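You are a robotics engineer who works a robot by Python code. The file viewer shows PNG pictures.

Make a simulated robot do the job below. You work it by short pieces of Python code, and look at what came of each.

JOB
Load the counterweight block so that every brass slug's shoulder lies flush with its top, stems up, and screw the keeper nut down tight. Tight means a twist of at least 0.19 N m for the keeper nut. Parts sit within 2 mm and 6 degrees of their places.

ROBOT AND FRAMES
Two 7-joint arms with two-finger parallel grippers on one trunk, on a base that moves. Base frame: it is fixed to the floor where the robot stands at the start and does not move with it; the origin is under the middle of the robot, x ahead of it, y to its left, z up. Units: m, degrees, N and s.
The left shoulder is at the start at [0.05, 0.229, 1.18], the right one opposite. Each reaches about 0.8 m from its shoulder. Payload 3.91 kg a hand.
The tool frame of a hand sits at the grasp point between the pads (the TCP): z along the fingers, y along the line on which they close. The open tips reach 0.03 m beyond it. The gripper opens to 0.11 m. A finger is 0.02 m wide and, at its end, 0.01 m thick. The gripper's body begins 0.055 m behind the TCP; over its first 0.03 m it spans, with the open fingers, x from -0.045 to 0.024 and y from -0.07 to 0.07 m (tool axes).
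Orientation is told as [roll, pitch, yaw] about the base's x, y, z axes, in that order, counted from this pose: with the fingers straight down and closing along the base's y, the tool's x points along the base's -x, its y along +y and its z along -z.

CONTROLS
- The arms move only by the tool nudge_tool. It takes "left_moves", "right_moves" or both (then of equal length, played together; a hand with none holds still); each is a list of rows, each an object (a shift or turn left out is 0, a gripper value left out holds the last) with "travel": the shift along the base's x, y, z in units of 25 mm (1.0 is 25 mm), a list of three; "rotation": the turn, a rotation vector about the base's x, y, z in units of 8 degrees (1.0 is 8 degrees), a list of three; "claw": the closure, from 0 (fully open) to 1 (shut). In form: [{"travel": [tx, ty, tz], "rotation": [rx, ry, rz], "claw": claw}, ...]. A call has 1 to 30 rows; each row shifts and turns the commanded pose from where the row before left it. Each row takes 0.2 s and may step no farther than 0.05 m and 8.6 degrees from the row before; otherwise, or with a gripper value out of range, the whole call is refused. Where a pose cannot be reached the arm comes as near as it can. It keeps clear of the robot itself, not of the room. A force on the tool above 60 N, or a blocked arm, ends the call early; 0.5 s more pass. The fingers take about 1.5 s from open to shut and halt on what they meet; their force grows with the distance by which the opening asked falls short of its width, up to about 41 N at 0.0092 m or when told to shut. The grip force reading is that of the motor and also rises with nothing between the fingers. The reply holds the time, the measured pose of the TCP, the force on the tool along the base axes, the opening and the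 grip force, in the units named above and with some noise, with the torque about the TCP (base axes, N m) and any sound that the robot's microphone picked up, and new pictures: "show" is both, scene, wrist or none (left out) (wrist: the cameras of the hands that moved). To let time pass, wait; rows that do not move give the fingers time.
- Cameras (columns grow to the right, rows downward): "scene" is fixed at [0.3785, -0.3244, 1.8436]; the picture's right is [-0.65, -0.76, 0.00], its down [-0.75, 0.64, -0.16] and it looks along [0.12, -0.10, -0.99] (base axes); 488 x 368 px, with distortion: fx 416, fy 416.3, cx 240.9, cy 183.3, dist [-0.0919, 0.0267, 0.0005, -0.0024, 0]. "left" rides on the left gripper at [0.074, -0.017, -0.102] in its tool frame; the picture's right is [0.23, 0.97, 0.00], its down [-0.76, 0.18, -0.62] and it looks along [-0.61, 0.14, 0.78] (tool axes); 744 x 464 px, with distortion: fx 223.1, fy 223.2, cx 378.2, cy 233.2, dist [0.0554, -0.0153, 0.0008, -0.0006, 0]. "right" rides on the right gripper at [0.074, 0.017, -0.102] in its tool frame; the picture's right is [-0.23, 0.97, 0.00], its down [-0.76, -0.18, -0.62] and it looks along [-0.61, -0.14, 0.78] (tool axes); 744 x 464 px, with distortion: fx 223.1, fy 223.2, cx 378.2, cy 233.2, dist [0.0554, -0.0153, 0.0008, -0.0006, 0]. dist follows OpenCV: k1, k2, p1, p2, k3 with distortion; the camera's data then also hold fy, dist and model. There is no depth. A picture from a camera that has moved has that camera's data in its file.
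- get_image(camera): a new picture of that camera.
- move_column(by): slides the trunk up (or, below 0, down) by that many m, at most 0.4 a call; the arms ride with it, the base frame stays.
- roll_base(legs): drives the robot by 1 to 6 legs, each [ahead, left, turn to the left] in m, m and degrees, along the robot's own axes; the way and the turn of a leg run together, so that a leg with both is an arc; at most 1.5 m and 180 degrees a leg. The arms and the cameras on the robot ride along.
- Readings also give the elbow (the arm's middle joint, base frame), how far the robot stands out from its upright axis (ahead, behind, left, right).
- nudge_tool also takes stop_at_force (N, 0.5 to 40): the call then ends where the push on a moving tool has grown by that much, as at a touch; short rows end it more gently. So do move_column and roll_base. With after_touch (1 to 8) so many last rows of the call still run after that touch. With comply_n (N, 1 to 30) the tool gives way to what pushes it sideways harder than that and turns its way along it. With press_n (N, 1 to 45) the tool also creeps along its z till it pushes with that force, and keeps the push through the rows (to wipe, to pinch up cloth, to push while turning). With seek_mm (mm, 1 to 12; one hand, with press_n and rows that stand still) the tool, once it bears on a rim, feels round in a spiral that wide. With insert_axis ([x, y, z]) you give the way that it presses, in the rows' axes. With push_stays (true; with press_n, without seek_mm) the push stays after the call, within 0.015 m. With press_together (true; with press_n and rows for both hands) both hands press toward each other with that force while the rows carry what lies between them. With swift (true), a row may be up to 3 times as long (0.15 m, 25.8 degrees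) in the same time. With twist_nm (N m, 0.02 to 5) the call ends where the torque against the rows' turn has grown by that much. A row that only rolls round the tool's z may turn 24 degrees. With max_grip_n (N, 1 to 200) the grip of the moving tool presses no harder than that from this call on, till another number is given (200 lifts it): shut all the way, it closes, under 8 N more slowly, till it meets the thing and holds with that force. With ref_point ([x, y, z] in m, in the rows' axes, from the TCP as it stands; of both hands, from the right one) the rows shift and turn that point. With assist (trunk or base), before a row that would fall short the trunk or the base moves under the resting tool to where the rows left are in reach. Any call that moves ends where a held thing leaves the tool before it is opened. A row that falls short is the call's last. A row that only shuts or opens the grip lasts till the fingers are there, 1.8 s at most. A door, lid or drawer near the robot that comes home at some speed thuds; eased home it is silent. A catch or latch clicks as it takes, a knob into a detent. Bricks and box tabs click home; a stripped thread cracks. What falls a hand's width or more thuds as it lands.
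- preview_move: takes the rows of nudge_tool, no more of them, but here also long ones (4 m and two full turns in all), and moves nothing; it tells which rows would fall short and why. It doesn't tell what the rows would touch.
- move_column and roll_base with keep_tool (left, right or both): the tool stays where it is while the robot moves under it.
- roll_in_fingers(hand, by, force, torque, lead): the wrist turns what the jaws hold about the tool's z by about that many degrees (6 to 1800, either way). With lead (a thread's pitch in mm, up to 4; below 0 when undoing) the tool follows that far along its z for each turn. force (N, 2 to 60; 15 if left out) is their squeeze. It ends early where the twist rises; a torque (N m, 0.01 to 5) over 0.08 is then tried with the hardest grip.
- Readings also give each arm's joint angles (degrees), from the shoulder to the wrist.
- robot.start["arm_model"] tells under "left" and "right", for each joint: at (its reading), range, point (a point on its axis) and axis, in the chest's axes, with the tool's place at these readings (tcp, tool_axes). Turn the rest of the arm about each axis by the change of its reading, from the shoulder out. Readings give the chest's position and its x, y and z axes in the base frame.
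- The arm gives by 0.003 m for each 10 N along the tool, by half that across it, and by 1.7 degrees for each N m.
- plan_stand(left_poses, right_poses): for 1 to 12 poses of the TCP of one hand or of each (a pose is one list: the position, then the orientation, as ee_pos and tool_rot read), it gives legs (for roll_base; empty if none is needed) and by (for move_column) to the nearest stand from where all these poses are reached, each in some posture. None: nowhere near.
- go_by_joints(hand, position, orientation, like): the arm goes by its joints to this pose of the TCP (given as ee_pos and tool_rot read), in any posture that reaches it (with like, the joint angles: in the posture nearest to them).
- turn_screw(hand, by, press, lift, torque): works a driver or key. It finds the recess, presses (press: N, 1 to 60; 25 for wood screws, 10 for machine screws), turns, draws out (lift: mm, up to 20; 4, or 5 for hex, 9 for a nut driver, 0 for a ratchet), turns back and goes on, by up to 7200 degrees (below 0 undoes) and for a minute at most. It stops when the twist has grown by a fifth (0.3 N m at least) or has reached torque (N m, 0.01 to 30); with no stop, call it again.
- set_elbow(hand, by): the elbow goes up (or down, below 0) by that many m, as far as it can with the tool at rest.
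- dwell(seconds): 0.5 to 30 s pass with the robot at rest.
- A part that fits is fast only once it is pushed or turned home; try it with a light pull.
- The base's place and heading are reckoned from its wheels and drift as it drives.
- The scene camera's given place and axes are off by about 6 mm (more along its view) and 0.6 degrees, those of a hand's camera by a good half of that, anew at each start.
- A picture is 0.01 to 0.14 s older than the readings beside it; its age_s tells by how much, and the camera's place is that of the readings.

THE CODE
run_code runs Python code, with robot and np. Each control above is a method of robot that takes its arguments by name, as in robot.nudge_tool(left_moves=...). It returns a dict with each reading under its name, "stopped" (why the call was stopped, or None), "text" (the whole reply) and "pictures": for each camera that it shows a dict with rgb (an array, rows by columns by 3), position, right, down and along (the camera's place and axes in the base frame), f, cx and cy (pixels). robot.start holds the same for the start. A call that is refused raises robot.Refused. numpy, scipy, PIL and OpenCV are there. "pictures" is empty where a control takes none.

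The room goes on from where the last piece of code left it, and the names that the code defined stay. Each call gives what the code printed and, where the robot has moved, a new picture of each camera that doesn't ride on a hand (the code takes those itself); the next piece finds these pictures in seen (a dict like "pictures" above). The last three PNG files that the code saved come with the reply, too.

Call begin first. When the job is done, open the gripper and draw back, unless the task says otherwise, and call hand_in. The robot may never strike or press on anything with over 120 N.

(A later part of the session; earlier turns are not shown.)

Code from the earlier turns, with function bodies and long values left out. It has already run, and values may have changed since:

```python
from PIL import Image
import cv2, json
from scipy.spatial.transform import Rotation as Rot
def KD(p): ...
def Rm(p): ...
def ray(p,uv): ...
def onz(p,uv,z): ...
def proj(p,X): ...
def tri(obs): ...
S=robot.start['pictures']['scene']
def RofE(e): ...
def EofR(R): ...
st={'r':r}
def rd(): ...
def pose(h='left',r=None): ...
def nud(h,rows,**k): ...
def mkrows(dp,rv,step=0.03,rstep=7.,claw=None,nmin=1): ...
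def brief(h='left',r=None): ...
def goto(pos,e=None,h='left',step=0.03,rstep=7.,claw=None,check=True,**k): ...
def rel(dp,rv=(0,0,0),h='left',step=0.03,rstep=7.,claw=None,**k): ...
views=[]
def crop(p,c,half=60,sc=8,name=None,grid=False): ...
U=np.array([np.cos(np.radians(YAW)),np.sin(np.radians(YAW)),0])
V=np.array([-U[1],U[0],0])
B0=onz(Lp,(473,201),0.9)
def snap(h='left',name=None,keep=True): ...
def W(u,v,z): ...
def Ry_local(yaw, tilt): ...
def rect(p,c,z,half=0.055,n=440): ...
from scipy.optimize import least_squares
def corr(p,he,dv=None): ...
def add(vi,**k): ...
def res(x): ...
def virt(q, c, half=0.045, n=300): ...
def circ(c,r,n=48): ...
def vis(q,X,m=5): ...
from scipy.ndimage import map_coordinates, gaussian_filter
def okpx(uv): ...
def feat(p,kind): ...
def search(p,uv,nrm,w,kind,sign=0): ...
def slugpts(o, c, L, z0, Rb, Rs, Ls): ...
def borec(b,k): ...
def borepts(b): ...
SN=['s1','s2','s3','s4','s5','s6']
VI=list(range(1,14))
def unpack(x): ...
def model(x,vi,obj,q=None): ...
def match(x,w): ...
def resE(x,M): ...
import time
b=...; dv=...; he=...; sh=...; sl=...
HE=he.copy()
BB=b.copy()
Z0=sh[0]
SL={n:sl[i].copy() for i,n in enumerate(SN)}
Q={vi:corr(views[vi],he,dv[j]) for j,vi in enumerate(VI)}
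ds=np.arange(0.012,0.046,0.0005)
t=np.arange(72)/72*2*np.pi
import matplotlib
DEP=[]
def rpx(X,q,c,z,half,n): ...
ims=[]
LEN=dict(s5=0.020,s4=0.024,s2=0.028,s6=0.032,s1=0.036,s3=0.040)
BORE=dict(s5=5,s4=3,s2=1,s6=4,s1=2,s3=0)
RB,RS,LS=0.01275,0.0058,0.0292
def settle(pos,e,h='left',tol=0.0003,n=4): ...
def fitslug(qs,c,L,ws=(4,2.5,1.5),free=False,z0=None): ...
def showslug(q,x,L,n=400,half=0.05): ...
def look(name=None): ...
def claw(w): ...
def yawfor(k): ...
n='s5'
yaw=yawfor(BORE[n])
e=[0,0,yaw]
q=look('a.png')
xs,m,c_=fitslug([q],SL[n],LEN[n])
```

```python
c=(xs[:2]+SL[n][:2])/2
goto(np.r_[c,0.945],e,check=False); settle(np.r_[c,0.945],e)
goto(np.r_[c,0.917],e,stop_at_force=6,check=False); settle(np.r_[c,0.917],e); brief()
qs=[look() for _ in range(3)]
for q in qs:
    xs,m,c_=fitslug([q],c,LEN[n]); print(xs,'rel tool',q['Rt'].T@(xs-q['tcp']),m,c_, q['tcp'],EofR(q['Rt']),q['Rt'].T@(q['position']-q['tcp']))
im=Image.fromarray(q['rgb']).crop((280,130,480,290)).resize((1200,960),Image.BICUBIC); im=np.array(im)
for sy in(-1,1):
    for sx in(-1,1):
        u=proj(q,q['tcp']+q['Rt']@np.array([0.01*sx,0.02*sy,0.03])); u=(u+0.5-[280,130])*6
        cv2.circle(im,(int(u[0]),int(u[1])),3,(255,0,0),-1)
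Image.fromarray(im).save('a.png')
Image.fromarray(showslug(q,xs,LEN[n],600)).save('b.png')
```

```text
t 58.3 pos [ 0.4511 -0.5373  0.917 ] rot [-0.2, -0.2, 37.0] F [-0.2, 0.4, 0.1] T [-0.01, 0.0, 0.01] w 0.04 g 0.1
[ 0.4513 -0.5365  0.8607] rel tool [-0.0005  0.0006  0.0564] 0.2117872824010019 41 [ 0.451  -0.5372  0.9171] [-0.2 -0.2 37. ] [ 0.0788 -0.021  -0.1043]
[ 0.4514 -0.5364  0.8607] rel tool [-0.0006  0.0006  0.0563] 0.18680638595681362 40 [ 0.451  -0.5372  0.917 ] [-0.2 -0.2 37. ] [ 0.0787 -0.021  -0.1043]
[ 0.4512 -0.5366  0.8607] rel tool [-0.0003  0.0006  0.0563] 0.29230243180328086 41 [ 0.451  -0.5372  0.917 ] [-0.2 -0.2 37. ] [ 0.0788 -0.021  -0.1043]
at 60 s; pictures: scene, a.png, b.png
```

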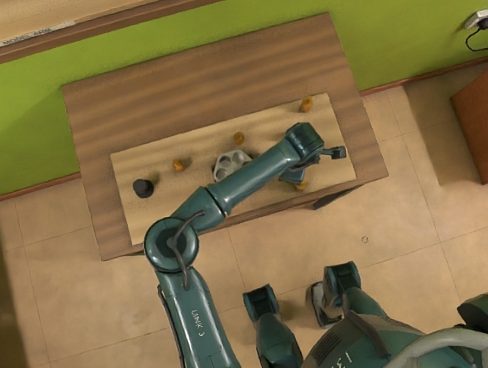

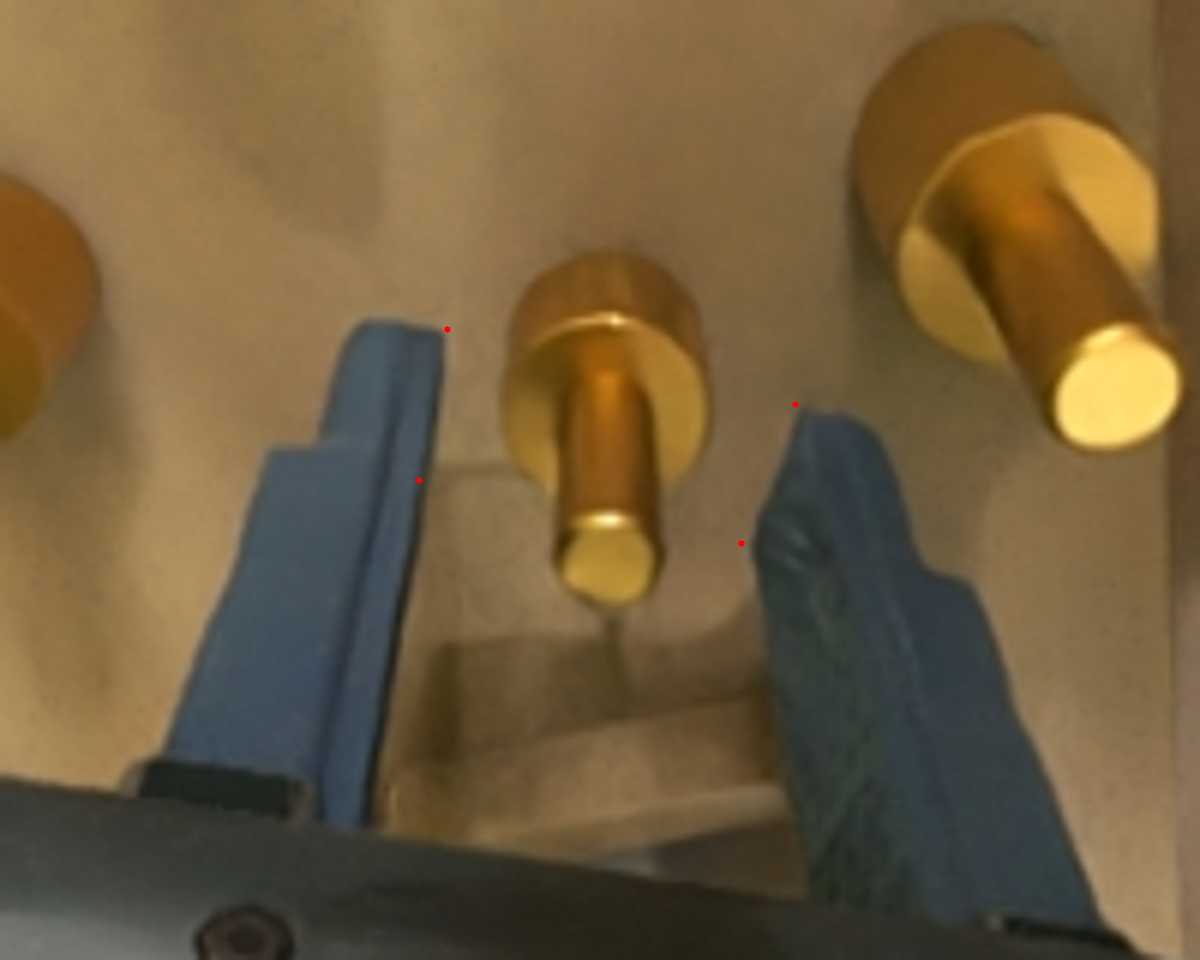

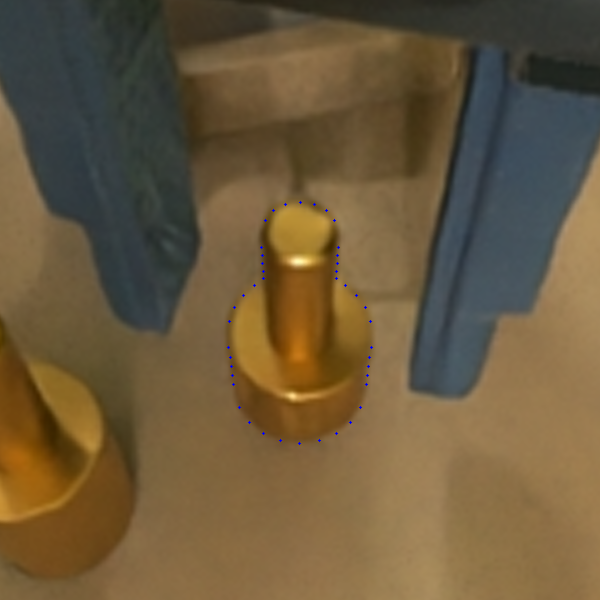

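```python
def grip(cl,**k):
    return nud('left',[{'claw':cl}],**k)
grip(1.0,max_grip_n=25); st['r']=robot.dwell(seconds=0.5); brief()
q=look(); xs,m,c_=fitslug([q],xs,LEN[n]); OFF=q['Rt'].T@(xs-q['tcp']); print('in hand',OFF,m,c_)
rel([0,0,0.02],step=0.01); st['r']=robot.dwell(seconds=1); brief(); print(st['r']['left_mean force'])
p,_=pose(); goto(np.r_[p[:2],0.952+OFF[2]],e,check=False)
tgt=borec(BB,BORE[n])
def tcpfor(X,e,off): return np.array(X)-RofE(e)@off
goto(tcpfor(np.r_[tgt[:2],0.952],e,OFF),e,check=False)
settle(tcpfor(np.r_[tgt[:2],0.952],e,OFF),e)
goto(tcpfor(np.r_[tgt[:2],0.918],e,OFF),e,check=False,step=0.01,stop_at_force=5)
settle(tcpfor(np.r_[tgt[:2],0.918],e,OFF),e); brief()
q=look('a.png')
x2,m,c_=fitslug([q],q['tcp']+q['Rt']@OFF,LEN[n],z0=(q['tcp']+q['Rt']@OFF)[2],ws=(2,1.5)); print('in hand',q['Rt'].T@(x2-q['tcp']),m,c_)
def fitblock(qs,b,ws=(2.5,1.5),skip=(),hide=None):
    y=np.array([b[0],b[1],b[4]])
    def mk(y): bb=b.copy(); bb[0],bb[1],bb[4]=y; return bb
    for w in ws:
        M=[]
        for q in qs:
            X,T=borepts(mk(y)); uv=proj(q,X); t=proj(q,T)-uv; t/=np.linalg.norm(t,axis=1)[:,None]; nr=np.c_[t[:,1],-t[:,0]]
            m,g,ok=search(q,uv,nr,w,'lum'); ok&=(g>8)&(uv[:,1]>3)&(uv[:,1]<262)
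            ok&=~np.isin(np.arange(120)//20,skip)
            im=gaussian_filter(q['rgb'].astype(float),(0.7,0.7,0)); bad=((im[...,0]-im[...,2])>0.42*im[...,0]+5)|(im[...,2]>im[...,0]+12)
            bad=cv2.dilate(bad.astype(np.uint8),np.ones((3,3),np.uint8))
            ok&=bad[np.clip(np.round(uv[:,1]).astype(int),0,463),np.clip(np.round(uv[:,0]).astype(int),0,743)]==0
            M.append((q,ok,m,nr))
        def f(y):
            X,_=borepts(mk(y)); return np.concatenate([[(y[2]-b[4])/0.01*0.5]]+[((proj(q,X)-m)*nr).sum(1)[ok] for q,ok,m,nr in M])
        s=least_squares(f,y,loss='cauchy',f_scale=0.5,x_scale=0.001); y=s.x
    return mk(y),np.median(np.abs(s.fun)),len(s.fun)
def showblock(q,b,n=800,half=0.06):
    im,f=virt(q,b[:3]+[0,0,0.005],half,n); im=im.copy()
    for u in f(borepts(b)[0]): cv2.circle(im,(int(round(u[0])),int(round(u[1]))),1,(255,0,0),-1)
    return im
b2,m,c_=fitblock([q],BB); print(b2-BB,m,c_)
Image.fromarray(showblock(q,b2)).save('b.png')
```

```text
t 62.0 pos [ 0.451  -0.5372  0.917 ] rot [-0.2, -0.2, 37.0] F [0.6, 0.1, 0.1] T [0.03, 0.03, -0.04] w 0.0111 g 23.3
in hand [-0.0003  0.0007  0.0563] 0.5059100620857333 23
t 64.3 pos [ 0.4511 -0.5369  0.9363] rot [-0.2, -0.2, 37.0] F [0.0, -0.3, -1.6] T [0.01, 0.0, -0.01] w 0.0111 g 23.2
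[-0.17, 0.0, -1.3]
t 77.9 pos [ 0.5379 -0.4552  0.972 ] rot [-0.4, -0.5, 36.4] F [1.3, 0.2, -0.4] T [0.0, 0.01, 0.02] w 0.0111 g 23.3
in hand [-0.0014  0.001   0.0563] 0.19769284845171717 23
[-0.0001  0.0007  0.      0.     -0.0004  0.    ] 0.29905020633271645 83
at 78 s; pictures: scene, a.png, b.png
```

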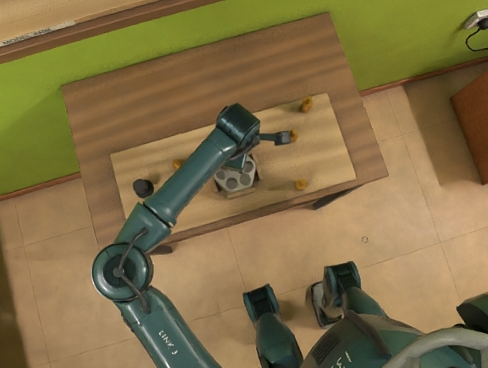

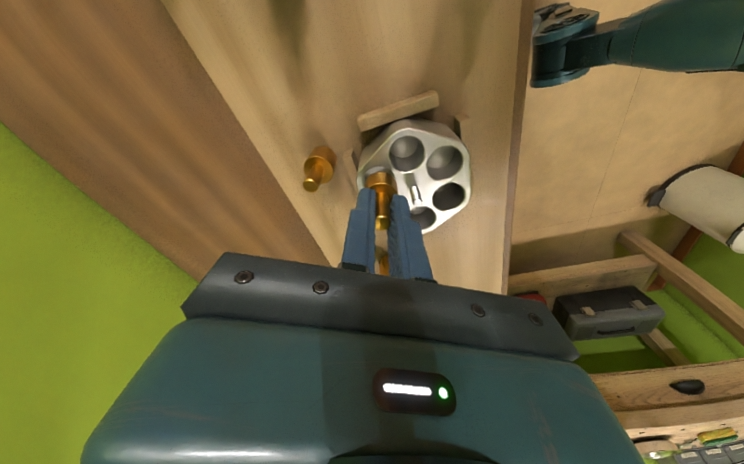

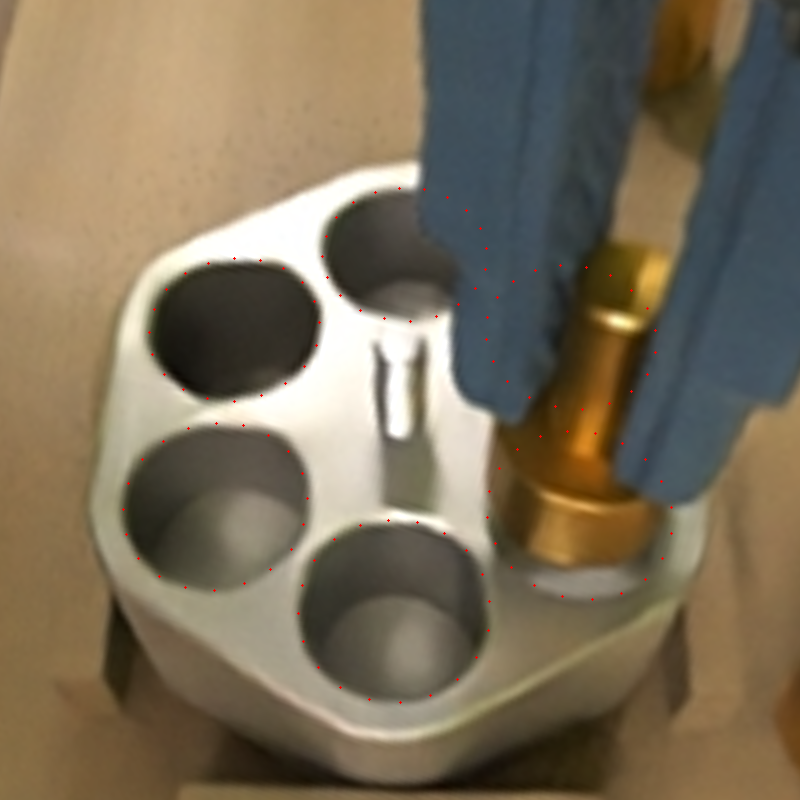

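```python
T=tcpfor(np.r_[tgt[:2],0.920],e,OFF); print(T)
def err(T,e):
    p,R=pose(); return np.array(T)-p,np.degrees(Rot.from_matrix(RofE(e)@R.T).as_rotvec())
for i in range(4):
    st['r']=robot.dwell(seconds=0.5); dp,rv=err(T,e); print('err',dp*1000,rv,st['r']['chest position'],st['r']['left_joint angles'])
    nud('left',mkrows(dp,rv,nmin=2)); dp,rv=err(T,e); print('  after',dp*1000,rv)
st['r']=robot.dwell(seconds=1); print(err(T,e))
```

```text
[ 0.5412 -0.4551  0.9763]
err [ 2.9052 -0.0102  4.1215] [-0.0183  0.3601  0.4005] [0.018, -0.3363, 1.1734] [93.8, 24.3, -97.9, 80.6, -85.9, 84.2, -63.7]
  after [-0.8948  0.6898 -1.3785] [ 0.1004 -0.2999 -0.2997]
err [-0.7948  0.7898 -1.3785] [ 0.2396 -0.3203  0.    ] [0.018, -0.3363, 1.1734] [94.0, 24.0, -97.4, 79.3, -85.1, 84.9, -64.4]
  after [ 0.7052  0.9898 -0.0785] [-0.34    0.1201 -0.1005]
err [0.7052 1.0898 0.2215] [-0.34    0.1201 -0.1005] [0.018, -0.3363, 1.1734] [94.0, 23.8, -97.7, 79.6, -85.4, 85.0, -63.9]
  after [ 0.2052 -2.5102  1.8215] [ 0.1799 -0.2401 -0.1   ]
err [-0.5948 -1.8102 -1.0785] [ 0.0999 -0.3    -0.0997] [0.0179, -0.3363, 1.1736] [94.8, 24.3, -99.0, 79.9, -84.1, 83.8, -64.3]
  after [-0.7948 -0.3102  0.2215] [0.0006 0.5    0.001 ]
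(array([-0.0008, -0.0001,  0.0002]), array([0.0006, 0.5   , 0.001 ]))
at 85 s; pictures: scene
```

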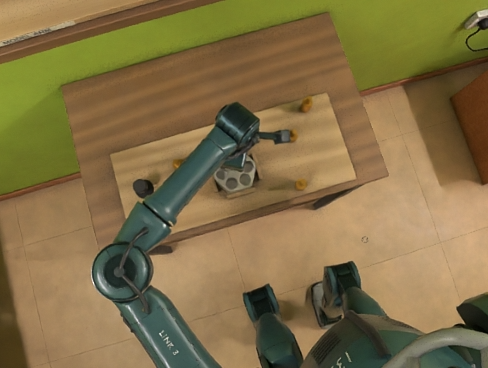

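```python
OFF=np.array([-0.0008,0.0007,0.0563])
tg=borec(BB,BORE[n])+np.r_[(b2-BB)[:2]*0.7,0]
def bot(): p,R=pose(); return p+R@OFF
def servo(X,n=5,tol=0.0005,gain=0.7,**k):
    for i in range(n):
        st['r']=robot.dwell(seconds=0.5); d=np.array(X)-bot()
        if np.linalg.norm(d[:2])<tol and abs(d[2])<0.0015: break
        r=nud('left',mkrows(d*(gain if np.linalg.norm(d)<0.003 else 1),np.zeros(3),step=0.005,nmin=2),**k)
        if r['stopped']: break
    print('servo',i,(bot()-X)*1000,st['r']['left_tool_rot'])
servo(np.r_[tg[:2],0.910],stop_at_force=4)
r=rel([0,0,-0.012],step=0.002,stop_at_force=4); brief(); print((bot()-tg)*1000)
q=look(); Image.fromarray(showblock(q,b2)).save('b.png')
```

```text
servo 4 [0.0185 0.3034 0.0002] [-0.3, -0.2, 37.0]
t 91.9 pos [ 0.5408 -0.4553  0.9538] rot [-0.3, -0.2, 37.0] F [0.1, -0.1, -1.1] T [0.01, 0.02, 0.0] w 0.0111 g 23.1
[ 0.4185 -0.4966 -8.2907]
at 92 s; pictures: scene, b.png
```

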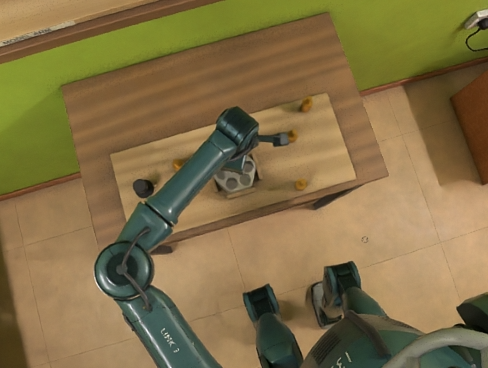

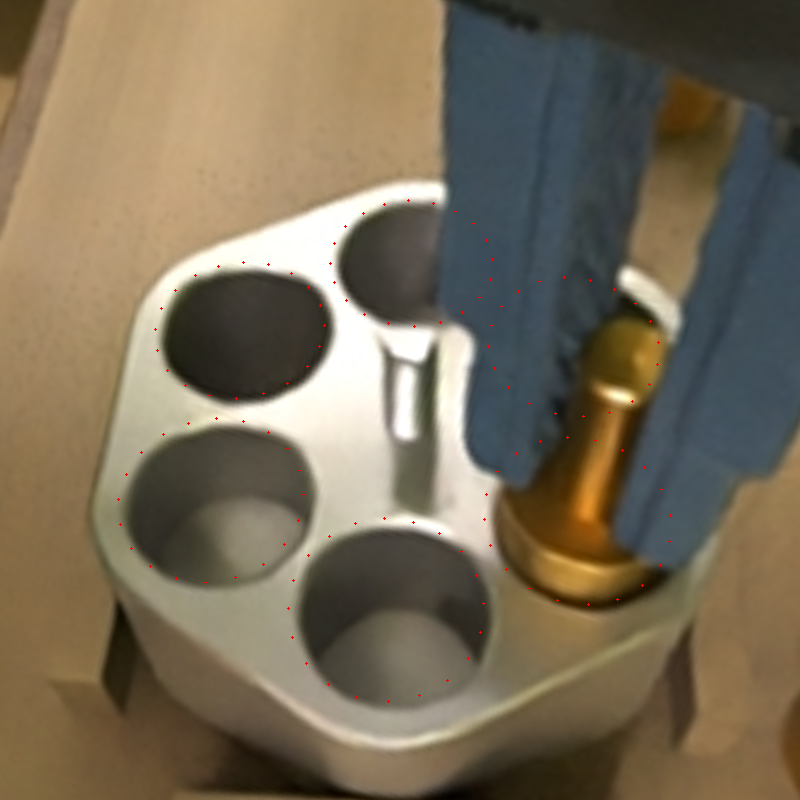

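```python
r=rel([0,0,-0.015],step=0.0015,stop_at_force=4); brief(); print((bot()-tg)*1000)
q=look(); b3,m,c_=fitblock([q],BB,skip=(5,)); print(b3-BB,m,c_); brief()
Image.fromarray(showblock(q,b3)).save('b.png')
```

```text
STOPPED: stopped in row 10 (left hand): the force on the tool changed by as much as was asked; the commanded pose now lies on the row's line, as far along as the tool got
t 94.9 pos [ 0.5412 -0.4553  0.944 ] rot [-0.3, -0.2, 37.0] F [0.0, 0.6, 0.7] T [0.03, 0.0, -0.01] w 0.0111 g 23.5
[  0.8185  -0.4966 -18.0907]
[ 0.0001 -0.0005  0.      0.      0.0019  0.    ] 0.38701313439944524 73
t 95.4 pos [ 0.5412 -0.4553  0.944 ] rot [-0.3, -0.2, 37.0] F [0.0, 0.9, 1.0] T [0.01, 0.0, 0.0] w 0.0111 g 23.6
at 95 s; pictures: scene, b.png
```

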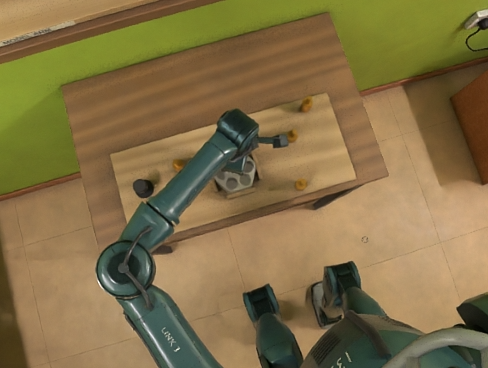

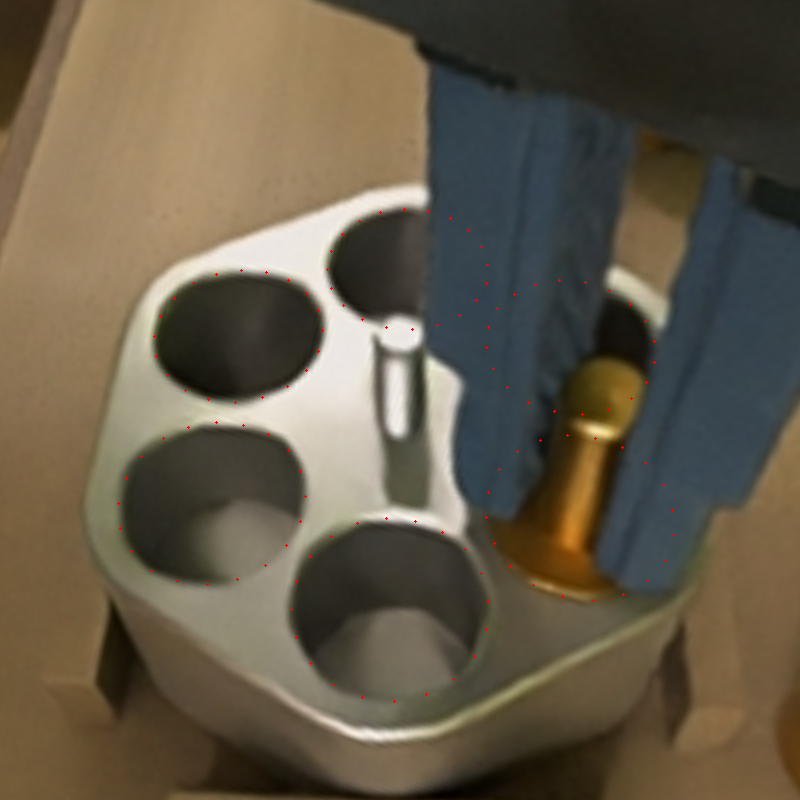

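```python
r=rel([0,0,-0.004],step=0.0005,stop_at_force=6); brief(); print((bot()-tg)*1000)
grip(claw(0.022)); st['r']=robot.dwell(seconds=0.5); brief()
q=look(); 
x2,m,c_=fitslug([q],tg,LEN[n],z0=BB[2]-LEN[n],ws=(2,1.5)); 
Image.fromarray(showblock(q,b3)).save('a.png')
rel([0,0,0.04],step=0.01); brief()
q=look(); Image.fromarray(virt(q,BB[:3],0.06,800)[0]).save('b.png')
```

```text
STOPPED: stopped in row 8 (left hand): the force on the tool changed by as much as was asked; the commanded pose now lies on the row's line, as far along as the tool got
t 97.7 pos [ 0.5415 -0.4552  0.944 ] rot [-0.3, -0.2, 37.0] F [0.1, -0.4, 0.9] T [0.02, 0.02, 0.02] w 0.0111 g 22.8
[  1.1185  -0.3966 -18.0907]
t 98.7 pos [ 0.5426 -0.4541  0.9436] rot [-0.3, -0.2, 37.0] F [0.8, -1.0, -0.6] T [0.01, 0.0, -0.06] w 0.022 g 0.1
t 100.4 pos [ 0.5397 -0.4537  0.9834] rot [-0.3, -0.2, 37.0] F [0.7, 0.6, 0.8] T [0.0, -0.02, -0.03] w 0.022 g 0.1
at 101 s; pictures: scene, a.png, b.png
```

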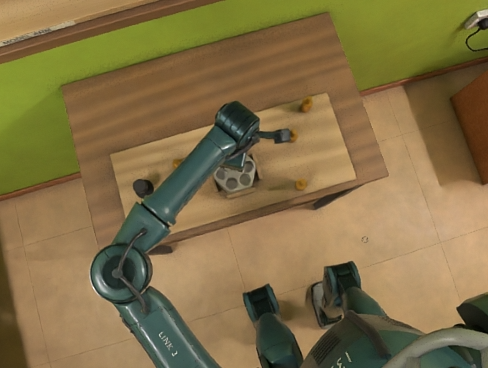

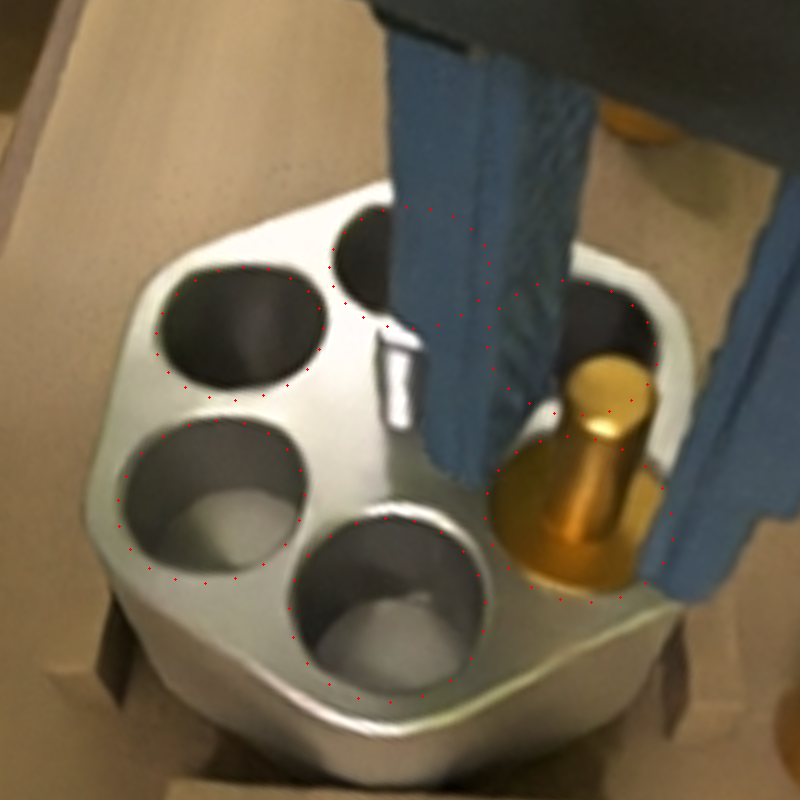

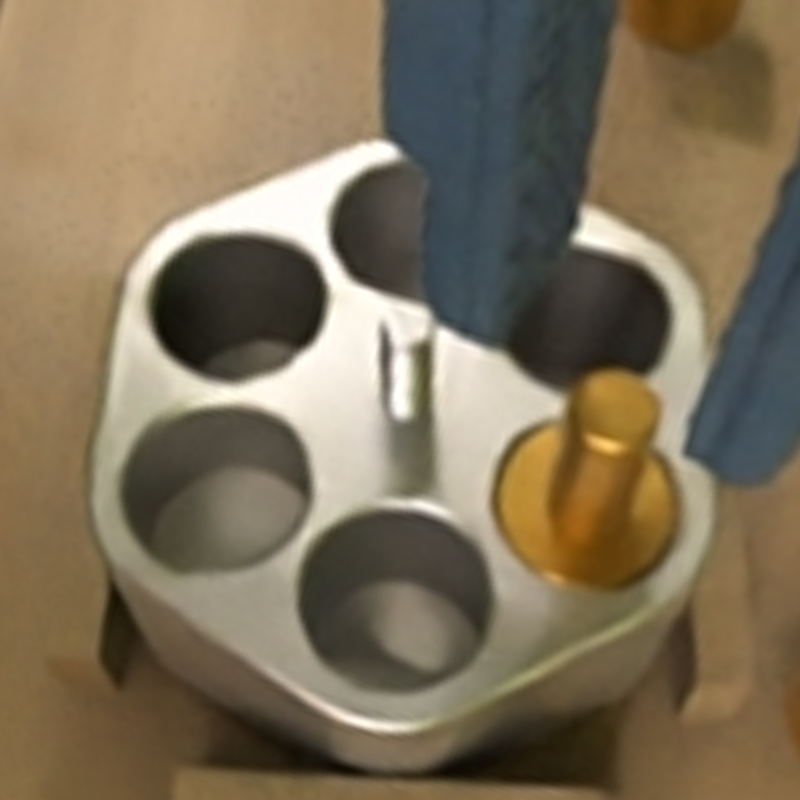

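```python
ZSAFE=1.0
def fixrot(e):
    p,R=pose(); rv=np.degrees(Rot.from_matrix(RofE(e)@R.T).as_rotvec())
    if np.linalg.norm(rv)>0.6: nud('left',mkrows(np.zeros(3),rv*0.8,nmin=2))
def pick1(n,c0=None,yaw=None):
    global e,xs
    e=[0,0,yawfor(BORE[n]) if yaw is None else yaw]; L=LEN[n]
    p,_=pose()
    if p[2]<ZSAFE-0.005: rel([0,0,ZSAFE-p[2]])
    c=np.array(SL[n][:2] if c0 is None else c0[:2])
    goto(np.r_[c,ZSAFE],e,check=False,claw=claw(0.04)); fixrot(e)
    q=look('a.png'); xs,m,k=fitslug([q],c,L); print('seen',xs,(xs[:2]-c)*1000,m,k)
    Image.fromarray(showslug(q,xs,L,500)).save('b.png')
    return np.linalg.norm(xs[:2]-c)<0.003 and m<0.6 and k>28
def pick2(n):
    global xs,OFF
    L=LEN[n]; zg=Z0+L+0.036
    goto(np.r_[xs[:2],zg+0.03],check=False,stop_at_force=8)
    q=look(); xs,m,k=fitslug([q],xs,L); 
    r=rel(np.r_[xs[:2],zg]-q['tcp'],step=0.006,stop_at_force=6)
    if r['stopped']: return False
    for i in range(3):
        q=look(); xs,m,k=fitslug([q],xs,L,ws=(3,2,1.5)); o=q['Rt'].T@(xs-q['tcp']); print(' rel',o*1000,m,k)
        if abs(o[1])<0.0009 and abs(o[0])<0.0015: break
        rel(np.r_[(xs-q['tcp'])[:2]*0.7,0],stop_at_force=6)
    grip(1.0,max_grip_n=25); st['r']=robot.dwell(seconds=0.5); brief()
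    OFF=np.array([o[0],0.0007,o[2]])
    rel([0,0,0.02],step=0.01); st['r']=robot.dwell(seconds=1); print('weight',st['r']['left_mean force'])
    p,_=pose(); goto(np.r_[p[:2],0.953+OFF[2]],check=False); fixrot(e)
    q=look(); x0=q['tcp']+q['Rt']@OFF
    x2,m,k=fitslug([q],x0,L,z0=x0[2],ws=(2,1.5)); o2=q['Rt'].T@(x2-q['tcp']); print('in hand',o2*1000,m,k)
    OFF=(OFF+o2)/2
    Image.fromarray(showslug(q,x2,L,500)).save('b.png'); brief()
    return True
filled=[5]
def place1(n):
    global tg,bq
    k=BORE[n]; tg=borec(BB,k)
    goto(tcpfor(np.r_[tg[:2],0.953],e,OFF),e,check=False); fixrot(e)
    rel(np.r_[tg[:2],0.945]-bot(),step=0.005,stop_at_force=5)
    r=rel(np.r_[tg[:2],0.9115]-bot(),step=0.006,stop_at_force=4)
    if r['stopped']: return False
    for i in range(5):
        q=look(); bq,m,c_=fitblock([q],BB,ws=(3,2,1.5),skip=[k]); tg=borec(bq,k); d=tg-bot(); print(' block',(bq-BB)[[0,1,4]]*1000,round(m,2),c_,'err',d*1000,st['r']['left_tool_rot'])
        if np.linalg.norm(d[:2])<0.0006: break
        rel(np.r_[d[:2]*0.7,0],stop_at_force=4)
    Image.fromarray(showblock(q,bq,600)).save('a.png')
    return True
def place2(n):
    L=LEN[n]
    r=rel([0,0,-(bot()[2]-BB[2]+L+0.003)],step=0.002,stop_at_force=4); brief(); dep=BB[2]-bot()[2]; print('depth',dep*1000,(bot()-tg)*1000)
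    if dep>L-0.0035 and r['stopped']:
        return True
    return False
def release(n):
    filled.append(BORE[n])
    grip(claw(0.022)); rel([0,0,0.045],step=0.01,stop_at_force=6); brief()
    q=look(); Image.fromarray(virt(q,BB[:3]+[0,0,0.005],0.06,700)[0]).save('c.png')
n='s1'
if pick1(n): pick2(n)
```

```text
seen [ 0.6203 -0.3381  0.8607] [-0.5272 -0.2924] 0.2107137292291342 41
 rel [-0.7941  0.5543 72.228 ] 0.24930103994563177 45
t 110.5 pos [ 0.6209 -0.3378  0.933 ] rot [0.2, -0.1, 36.4] F [0.9, -0.5, -0.1] T [0.03, 0.03, 0.0] w 0.0114 g 18.8
weight [-0.17, -0.2, -1.91]
in hand [-1.1134  1.3025 72.2092] 0.24013231056147571 28
t 114.0 pos [ 0.6211 -0.3385  1.0258] rot [-0.1, 0.0, 36.4] F [-0.1, -0.3, -1.9] T [-0.02, 0.0, -0.02] w 0.0112 g 24.6
at 114 s; pictures: scene, a.png, b.png
```

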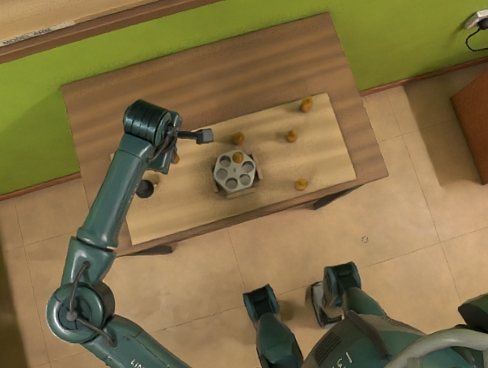

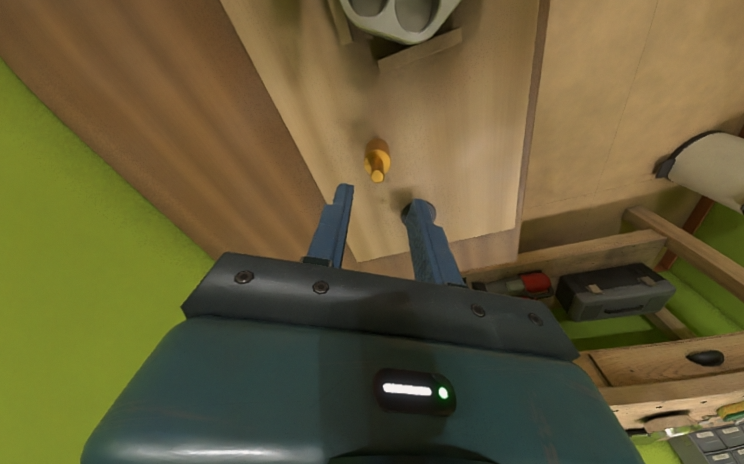

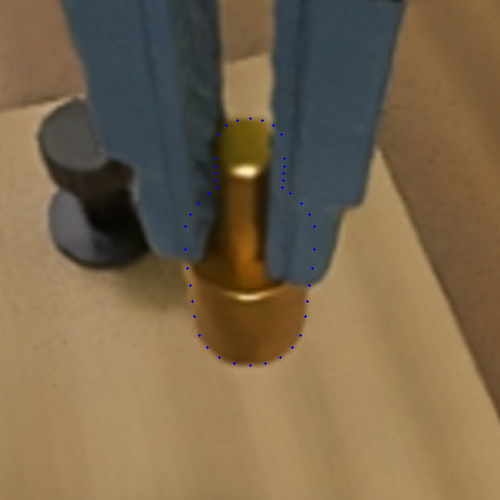

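```python
if place1(n):
    if place2(n): release(n)
```

```text
block [-1.6092 -0.7477 -0.5721] 0.23 71 err [-3.349  -1.1269 -6.1926] [-0.1, -0.2, 36.9]
 block [-1.3776  0.6498  1.9037] 0.24 70 err [-2.0788  0.9246 -6.1926] [-0.1, -0.2, 36.9]
 block [0.4082 0.1743 1.2131] 0.24 70 err [ 2.1241  0.7619 -4.7926] [-0.1, -0.2, 36.9]
 block [-0.4478 -0.1091  1.1554] 0.19 68 err [-1.7305 -0.5204 -6.3926] [-0.1, -0.2, 36.9]
 block [-0.4717 -0.201   0.4272] 0.23 70 err [ 0.5637  1.1012 -7.1926] [-0.1, -0.2, 36.9]
STOPPED: stopped in row 23 (left hand): the force on the tool changed by as much as was asked; the commanded pose now lies on the row's line, as far along as the tool got
t 129.2 pos [ 0.5027 -0.4061  0.9423] rot [0.1, -0.2, 36.8] F [0.3, 0.6, -2.2] T [-0.04, 0.01, 0.03] w 0.0112 g 24.6
depth 35.70386135205516 [ -0.4122   0.4999 -35.7039]
t 132.2 pos [ 0.5038 -0.4067  0.9863] rot [0.0, -0.2, 36.8] F [0.2, 0.4, 0.2] T [0.01, -0.01, 0.01] w 0.0222 g 0.1
at 133 s; pictures: scene, a.png, c.png
```

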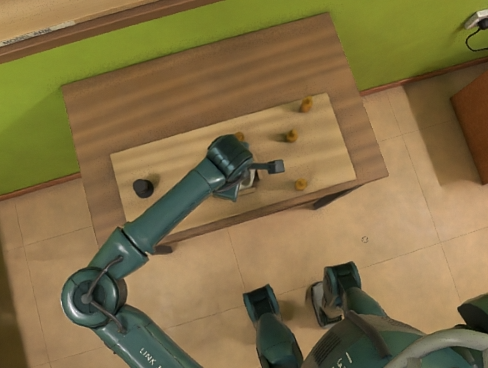

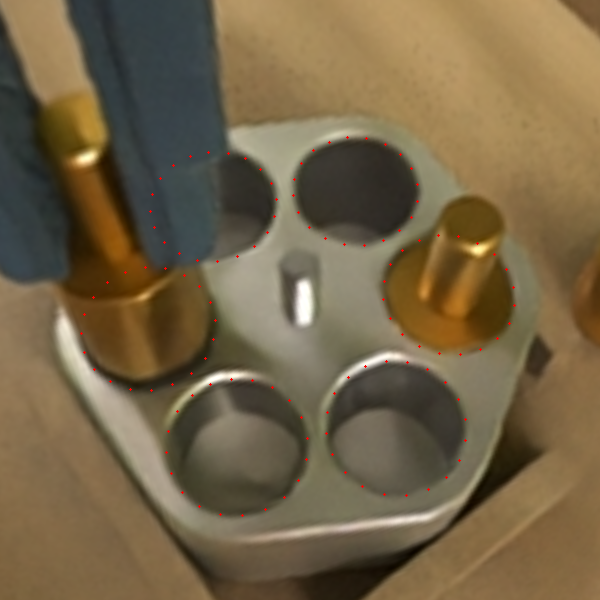

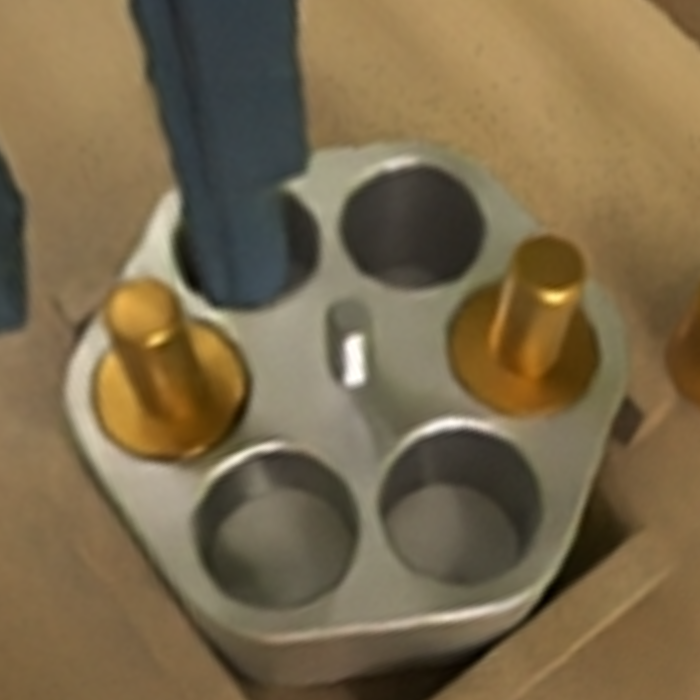

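```python
n='s2'
if pick1(n) and pick2(n) and place1(n) and place2(n): release(n)
```

```text
seen [ 0.5808 -0.4905  0.8607] [-0.2443 -0.0905] 0.1804413638466893 35
 rel [-2.9072 -0.1492 62.9969] 0.12445818875623173 44
 rel [ 1.9617  0.6164 62.7097] 0.13508364627977168 40
 rel [-1.4391 -1.375  63.0856] 0.1694173712850578 45
t 145.9 pos [ 0.5819 -0.4897  0.9237] rot [0.1, 0.2, -23.3] F [-0.2, -1.1, 0.1] T [-0.03, 0.03, -0.04] w 0.0112 g 23.0
weight [-0.22, 0.1, -1.45]
in hand [-0.4558 -0.5226 63.0907] 0.13086550201116198 21
t 149.2 pos [ 0.5828 -0.4897  1.0144] rot [0.2, 0.2, -23.3] F [0.8, -0.4, -0.7] T [0.02, -0.03, 0.02] w 0.0112 g 23.7
 block [0.3673 0.7328 3.4369] 0.17 47 err [ 0.4728  0.657  -5.9249] [0.1, -0.2, -22.8]
 block [0.3381 0.5967 2.6183] 0.2 47 err [ 0.567   0.6111 -5.9249] [0.1, -0.2, -22.8]
 block [0.6447 0.3303 1.8588] 0.18 50 err [ 0.9953 -0.3646 -5.1249] [0.1, -0.2, -22.8]
 block [-0.341  -0.1248  2.5667] 0.21 50 err [-2.3106 -0.9111 -5.2249] [0.1, -0.2, -22.8]
 block [-0.0652  0.4958  3.9789] 0.18 48 err [ 1.3249 -0.8734 -4.9249] [0.1, -0.2, -22.8]
STOPPED: stopped in row 19 (left hand): the force on the tool changed by as much as was asked; the commanded pose now lies on the row's line, as far along as the tool got
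t 162.8 pos [ 0.5337 -0.4013  0.9438] rot [0.1, -0.2, -22.8] F [0.1, 0.9, 0.0] T [0.05, 0.02, 0.01] w 0.0112 g 23.5
depth 25.07514783251319 [  0.3751  -1.0266 -25.0751]
t 165.7 pos [ 0.5348 -0.4016  0.9871] rot [0.1, -0.2, -22.8] F [-0.5, 0.9, -0.6] T [0.02, 0.01, 0.0] w 0.022 g 0.1
at 166 s; pictures: scene, b.png, a.png, c.png
```

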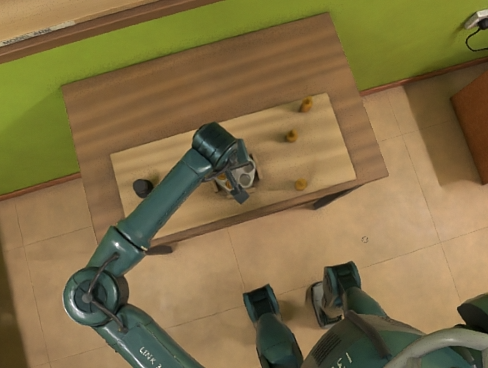

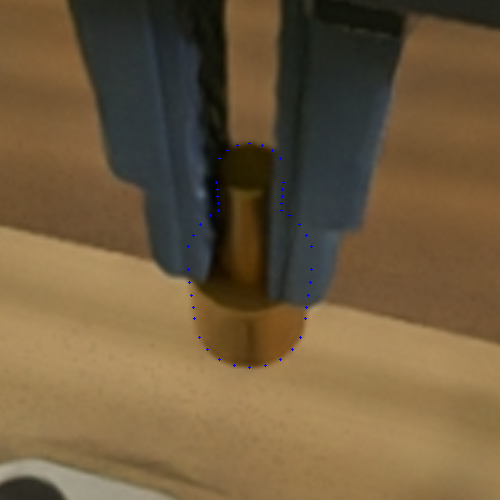

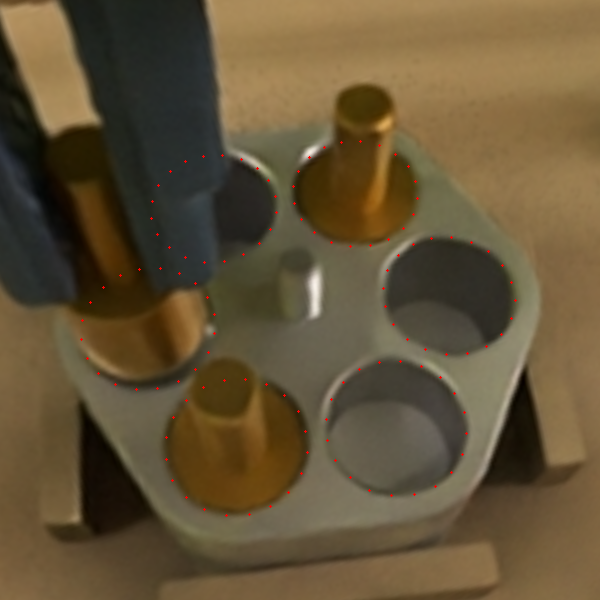

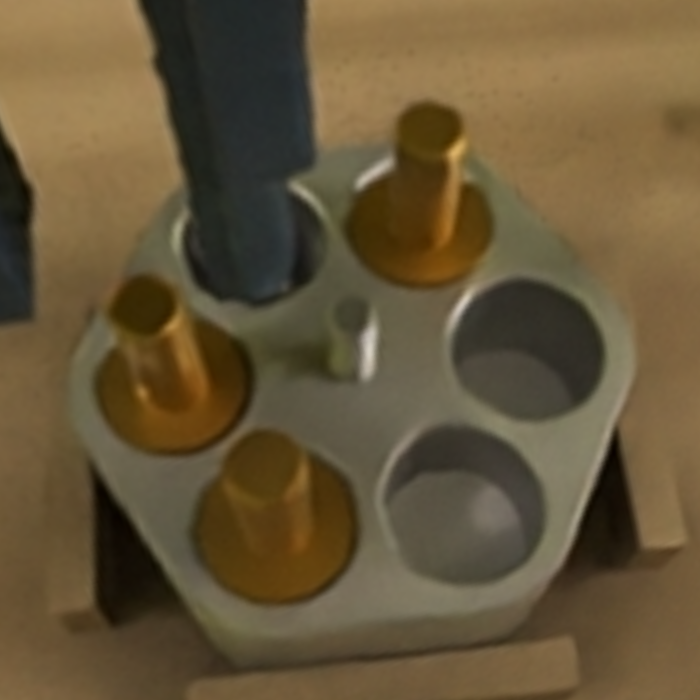

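```python
n='s6'
c0=onz(seen['scene'],(301.0,184.3),0.89)-onz(S,(309.3,165.0),0.89)+np.r_[SL['s6'][:2],0]
print(c0,(c0-B0)@U,(c0-B0)@V)
print(pick1(n,c0))
```

```text
[ 0.4035 -0.53    0.    ] -0.06646320728635748 -0.13506160758433622
seen [ 0.4009 -0.5298  0.8607] [-2.604   0.2186] 0.21795428888681087 35
True
at 169 s; pictures: scene, a.png, b.png
```

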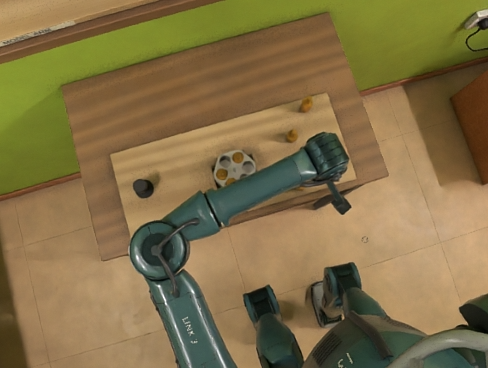

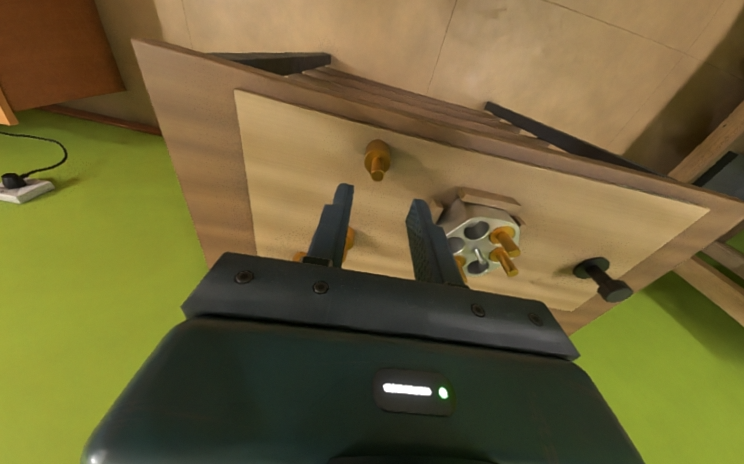

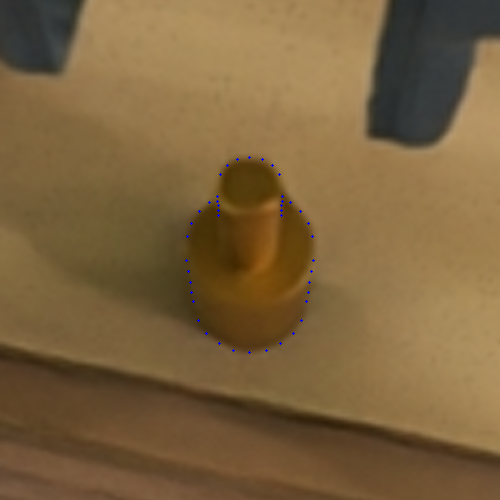

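```python
def pick2(n):
    global xs,OFF
    L=LEN[n]; zg=Z0+L+0.036
    goto(np.r_[xs[:2],zg+0.03],check=False,stop_at_force=8)
    q=look(); xs,m,k=fitslug([q],xs,L); 
    r=rel(np.r_[(xs-q['tcp'])[:2]*0.7,zg-q['tcp'][2]],step=0.006,stop_at_force=6)
    if r['stopped']: return False
    for i in range(4):
        q=look(); xs,m,k=fitslug([q],xs,L,ws=(3,2,1.5)); o=q['Rt'].T@(xs-q['tcp']); print(' rel',o*1000,m,k)
        if (abs(o[1]-0.0004)<0.001 and abs(o[0])<0.002) or i==3: break
        rel(np.r_[(xs-q['tcp'])[:2]*0.4,0],stop_at_force=6)
    grip(1.0,max_grip_n=25); st['r']=robot.dwell(seconds=0.5); brief()
    OFF=np.array([o[0],0.0007,o[2]])
    rel([0,0,0.02],step=0.01); st['r']=robot.dwell(seconds=1); print('weight',st['r']['left_mean force'])
    p,_=pose(); goto(np.r_[p[:2],0.953+OFF[2]],check=False); fixrot(e)
    q=look(); x0=q['tcp']+q['Rt']@OFF
    x2,m,k=fitslug([q],x0,L,z0=x0[2],ws=(2,1.5)); o2=q['Rt'].T@(x2-q['tcp']); print('in hand',o2*1000,m,k)
    OFF=(OFF+o2)/2
    Image.fromarray(showslug(q,x2,L,500)).save('b.png'); brief()
    return True
def fitblock(qs,b,ws=(2.5,1.5),skip=(),freez=False):
    y=np.array([b[0],b[1],b[4],b[2]])
    def mk(y): bb=b.copy(); bb[0],bb[1],bb[4],bb[2]=y; return bb
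    for w in ws:
        M=[]
        for q in qs:
            X,T=borepts(mk(y)); uv=proj(q,X); t=proj(q,T)-uv; t/=np.linalg.norm(t,axis=1)[:,None]; nr=np.c_[t[:,1],-t[:,0]]
            m,g,ok=search(q,uv,nr,w,'lum'); ok&=(g>6)&(uv[:,1]>3)&(uv[:,1]<262)
            ok&=~np.isin(np.arange(120)//20,skip)
            im=gaussian_filter(q['rgb'].astype(float),(0.7,0.7,0)); bad=(im[...,2]>im[...,0]+6)
            bad=cv2.dilate(bad.astype(np.uint8),np.ones((5,5),np.uint8))
            for k in filled:
                c=borec(mk(y),k); cv2.fillConvexPoly(bad,cv2.convexHull(np.round(proj(q,np.vstack([circ(c,0.008,12),circ(c+[0,0,0.031],0.008,12)]))).astype(np.int32)),1)
            ok&=bad[np.clip(np.round(uv[:,1]).astype(int),0,463),np.clip(np.round(uv[:,0]).astype(int),0,743)]==0
            M.append((q,ok,m,nr))
        def f(y):
            X,_=borepts(mk(y)); return np.concatenate([[(y[2]-b[4])/0.005*0.5,(y[3]-b[2])/(0.003 if freez else 0.00005)*0.5]]+[((proj(q,X)-m)*nr).sum(1)[ok] for q,ok,m,nr in M])
        s=least_squares(f,y,loss='cauchy',f_scale=0.5,x_scale=0.001); y=s.x
    return mk(y),np.median(np.abs(s.fun)),len(s.fun)
def place1(n):
    global tg,bq
    k=BORE[n]; tg=borec(BB,k)
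    goto(tcpfor(np.r_[tg[:2],0.953],e,OFF),e,check=False); fixrot(e)
    rel(np.r_[tg[:2],0.945]-bot(),step=0.005,stop_at_force=5)
    d=np.r_[tg[:2],0.9115]-bot(); d[:2]*=0.5
    r=rel(d,step=0.006,stop_at_force=4)
    if r['stopped']: return False
    for i in range(6):
        q=look(); bq,m,c_=fitblock([q],BB,ws=(3,2,1.5),skip=[k]); tg=borec(bq,k); d=tg-bot(); print(' block',(bq-BB)[[0,1,4]]*1000,round(m,2),c_,'err',d*1000,st['r']['left_tool_rot'])
        if np.linalg.norm(d[:2])<0.0009 or i==5: break
        rel(np.r_[d[:2]*0.4,0],stop_at_force=4)
    Image.fromarray(showblock(q,bq,600)).save('a.png')
    return True
if pick2(n) and place1(n) and place2(n): release(n)
```

```text
rel [ 2.3703  0.4624 68.8789] 0.14707821392682002 40
 rel [ 2.0515 -0.1446 69.4105] 0.14174912215038016 40
 rel [ 0.3751 -0.321  70.0827] 0.18093734909241066 40
t 178.1 pos [ 0.4021 -0.5299  0.9308] rot [-0.2, 0.0, -23.3] F [0.0, 0.9, 0.9] T [0.03, 0.02, 0.0] w 0.0116 g 20.0
weight [0.04, -0.25, -1.72]
in hand [-1.3926  1.058  70.0812] 0.12704803712382706 13
t 181.6 pos [ 0.4013 -0.5295  1.0214] rot [-0.3, 0.1, -23.4] F [-0.2, -0.9, -1.3] T [0.01, 0.0, 0.0] w 0.0113 g 24.1
 block [-0.58    0.8171  1.2239] 0.29 62 err [-1.5131  2.3567 -4.7255] [0.2, -0.1, -23.4]
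 block [-0.8304  0.3807  2.4748] 0.31 62 err [-1.9264 -0.1967 -3.3207] [0.2, -0.1, -23.3]
 block [-0.5896  0.8019 -1.188 ] 0.25 64 err [ 0.6085 -0.0291 -4.2276] [0.2, -0.1, -23.4]
STOPPED: stopped in row 6 (left hand): the force on the tool changed by as much as was asked; the commanded pose now lies on the row's line, as far along as the tool got
t 190.2 pos [ 0.5104 -0.4577  0.9737] rot [0.2, 0.0, -23.4] F [0.7, -0.2, -1.2] T [0.05, -0.03, -0.01] w 0.0113 g 24.7
depth 2.1693655440272464 [ 1.6792  0.3777 -2.1734]
at 190 s; pictures: scene, b.png, a.png
```

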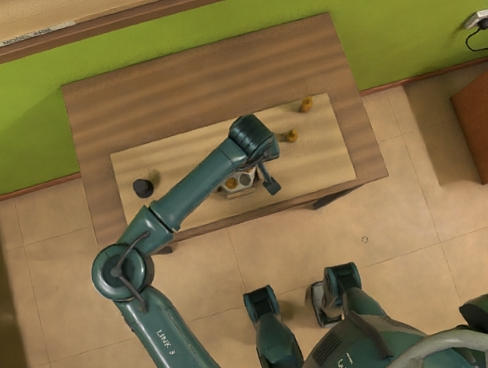

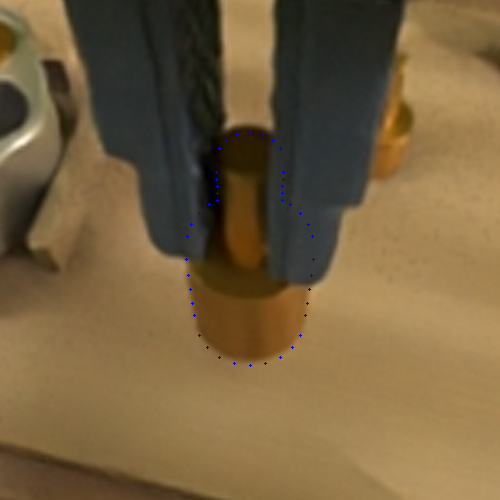

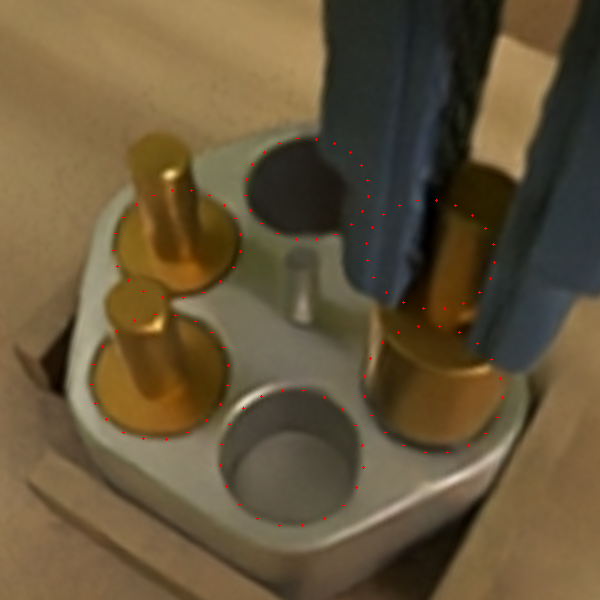

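```python
q=look(); brief(); bq,m,c_=fitblock([q],BB,ws=(3,2,1.5),skip=[4]); tg=borec(bq,4); print((bq-BB)*1000,m,c_)
x0=bot(); x2,m,k=fitslug([q],x0,LEN[n],z0=BB[2],ws=(3,2,1.5)); print('slug on rim',(x2-tg)*1000,m,k,q['Rt'].T@(x2-q['tcp']))
Image.fromarray(showslug(q,x2,LEN[n],700,0.04)).save('b.png');Image.fromarray(showblock(q,bq,700)).save('a.png')
```

```text
t 190.7 pos [ 0.5105 -0.4578  0.9736] rot [0.2, -0.1, -23.4] F [1.3, -0.6, -1.6] T [-0.02, -0.03, 0.03] w 0.0113 g 23.8
[ 0.2753 -0.5322  0.0085  0.      0.8789  0.    ] 0.26868597915446046 65
slug on rim [ 0.2001  2.3934 -0.0096] 0.43598867919380613 27 [0.0005 0.0013 0.0678]
at 191 s; pictures: scene, b.png, a.png
```

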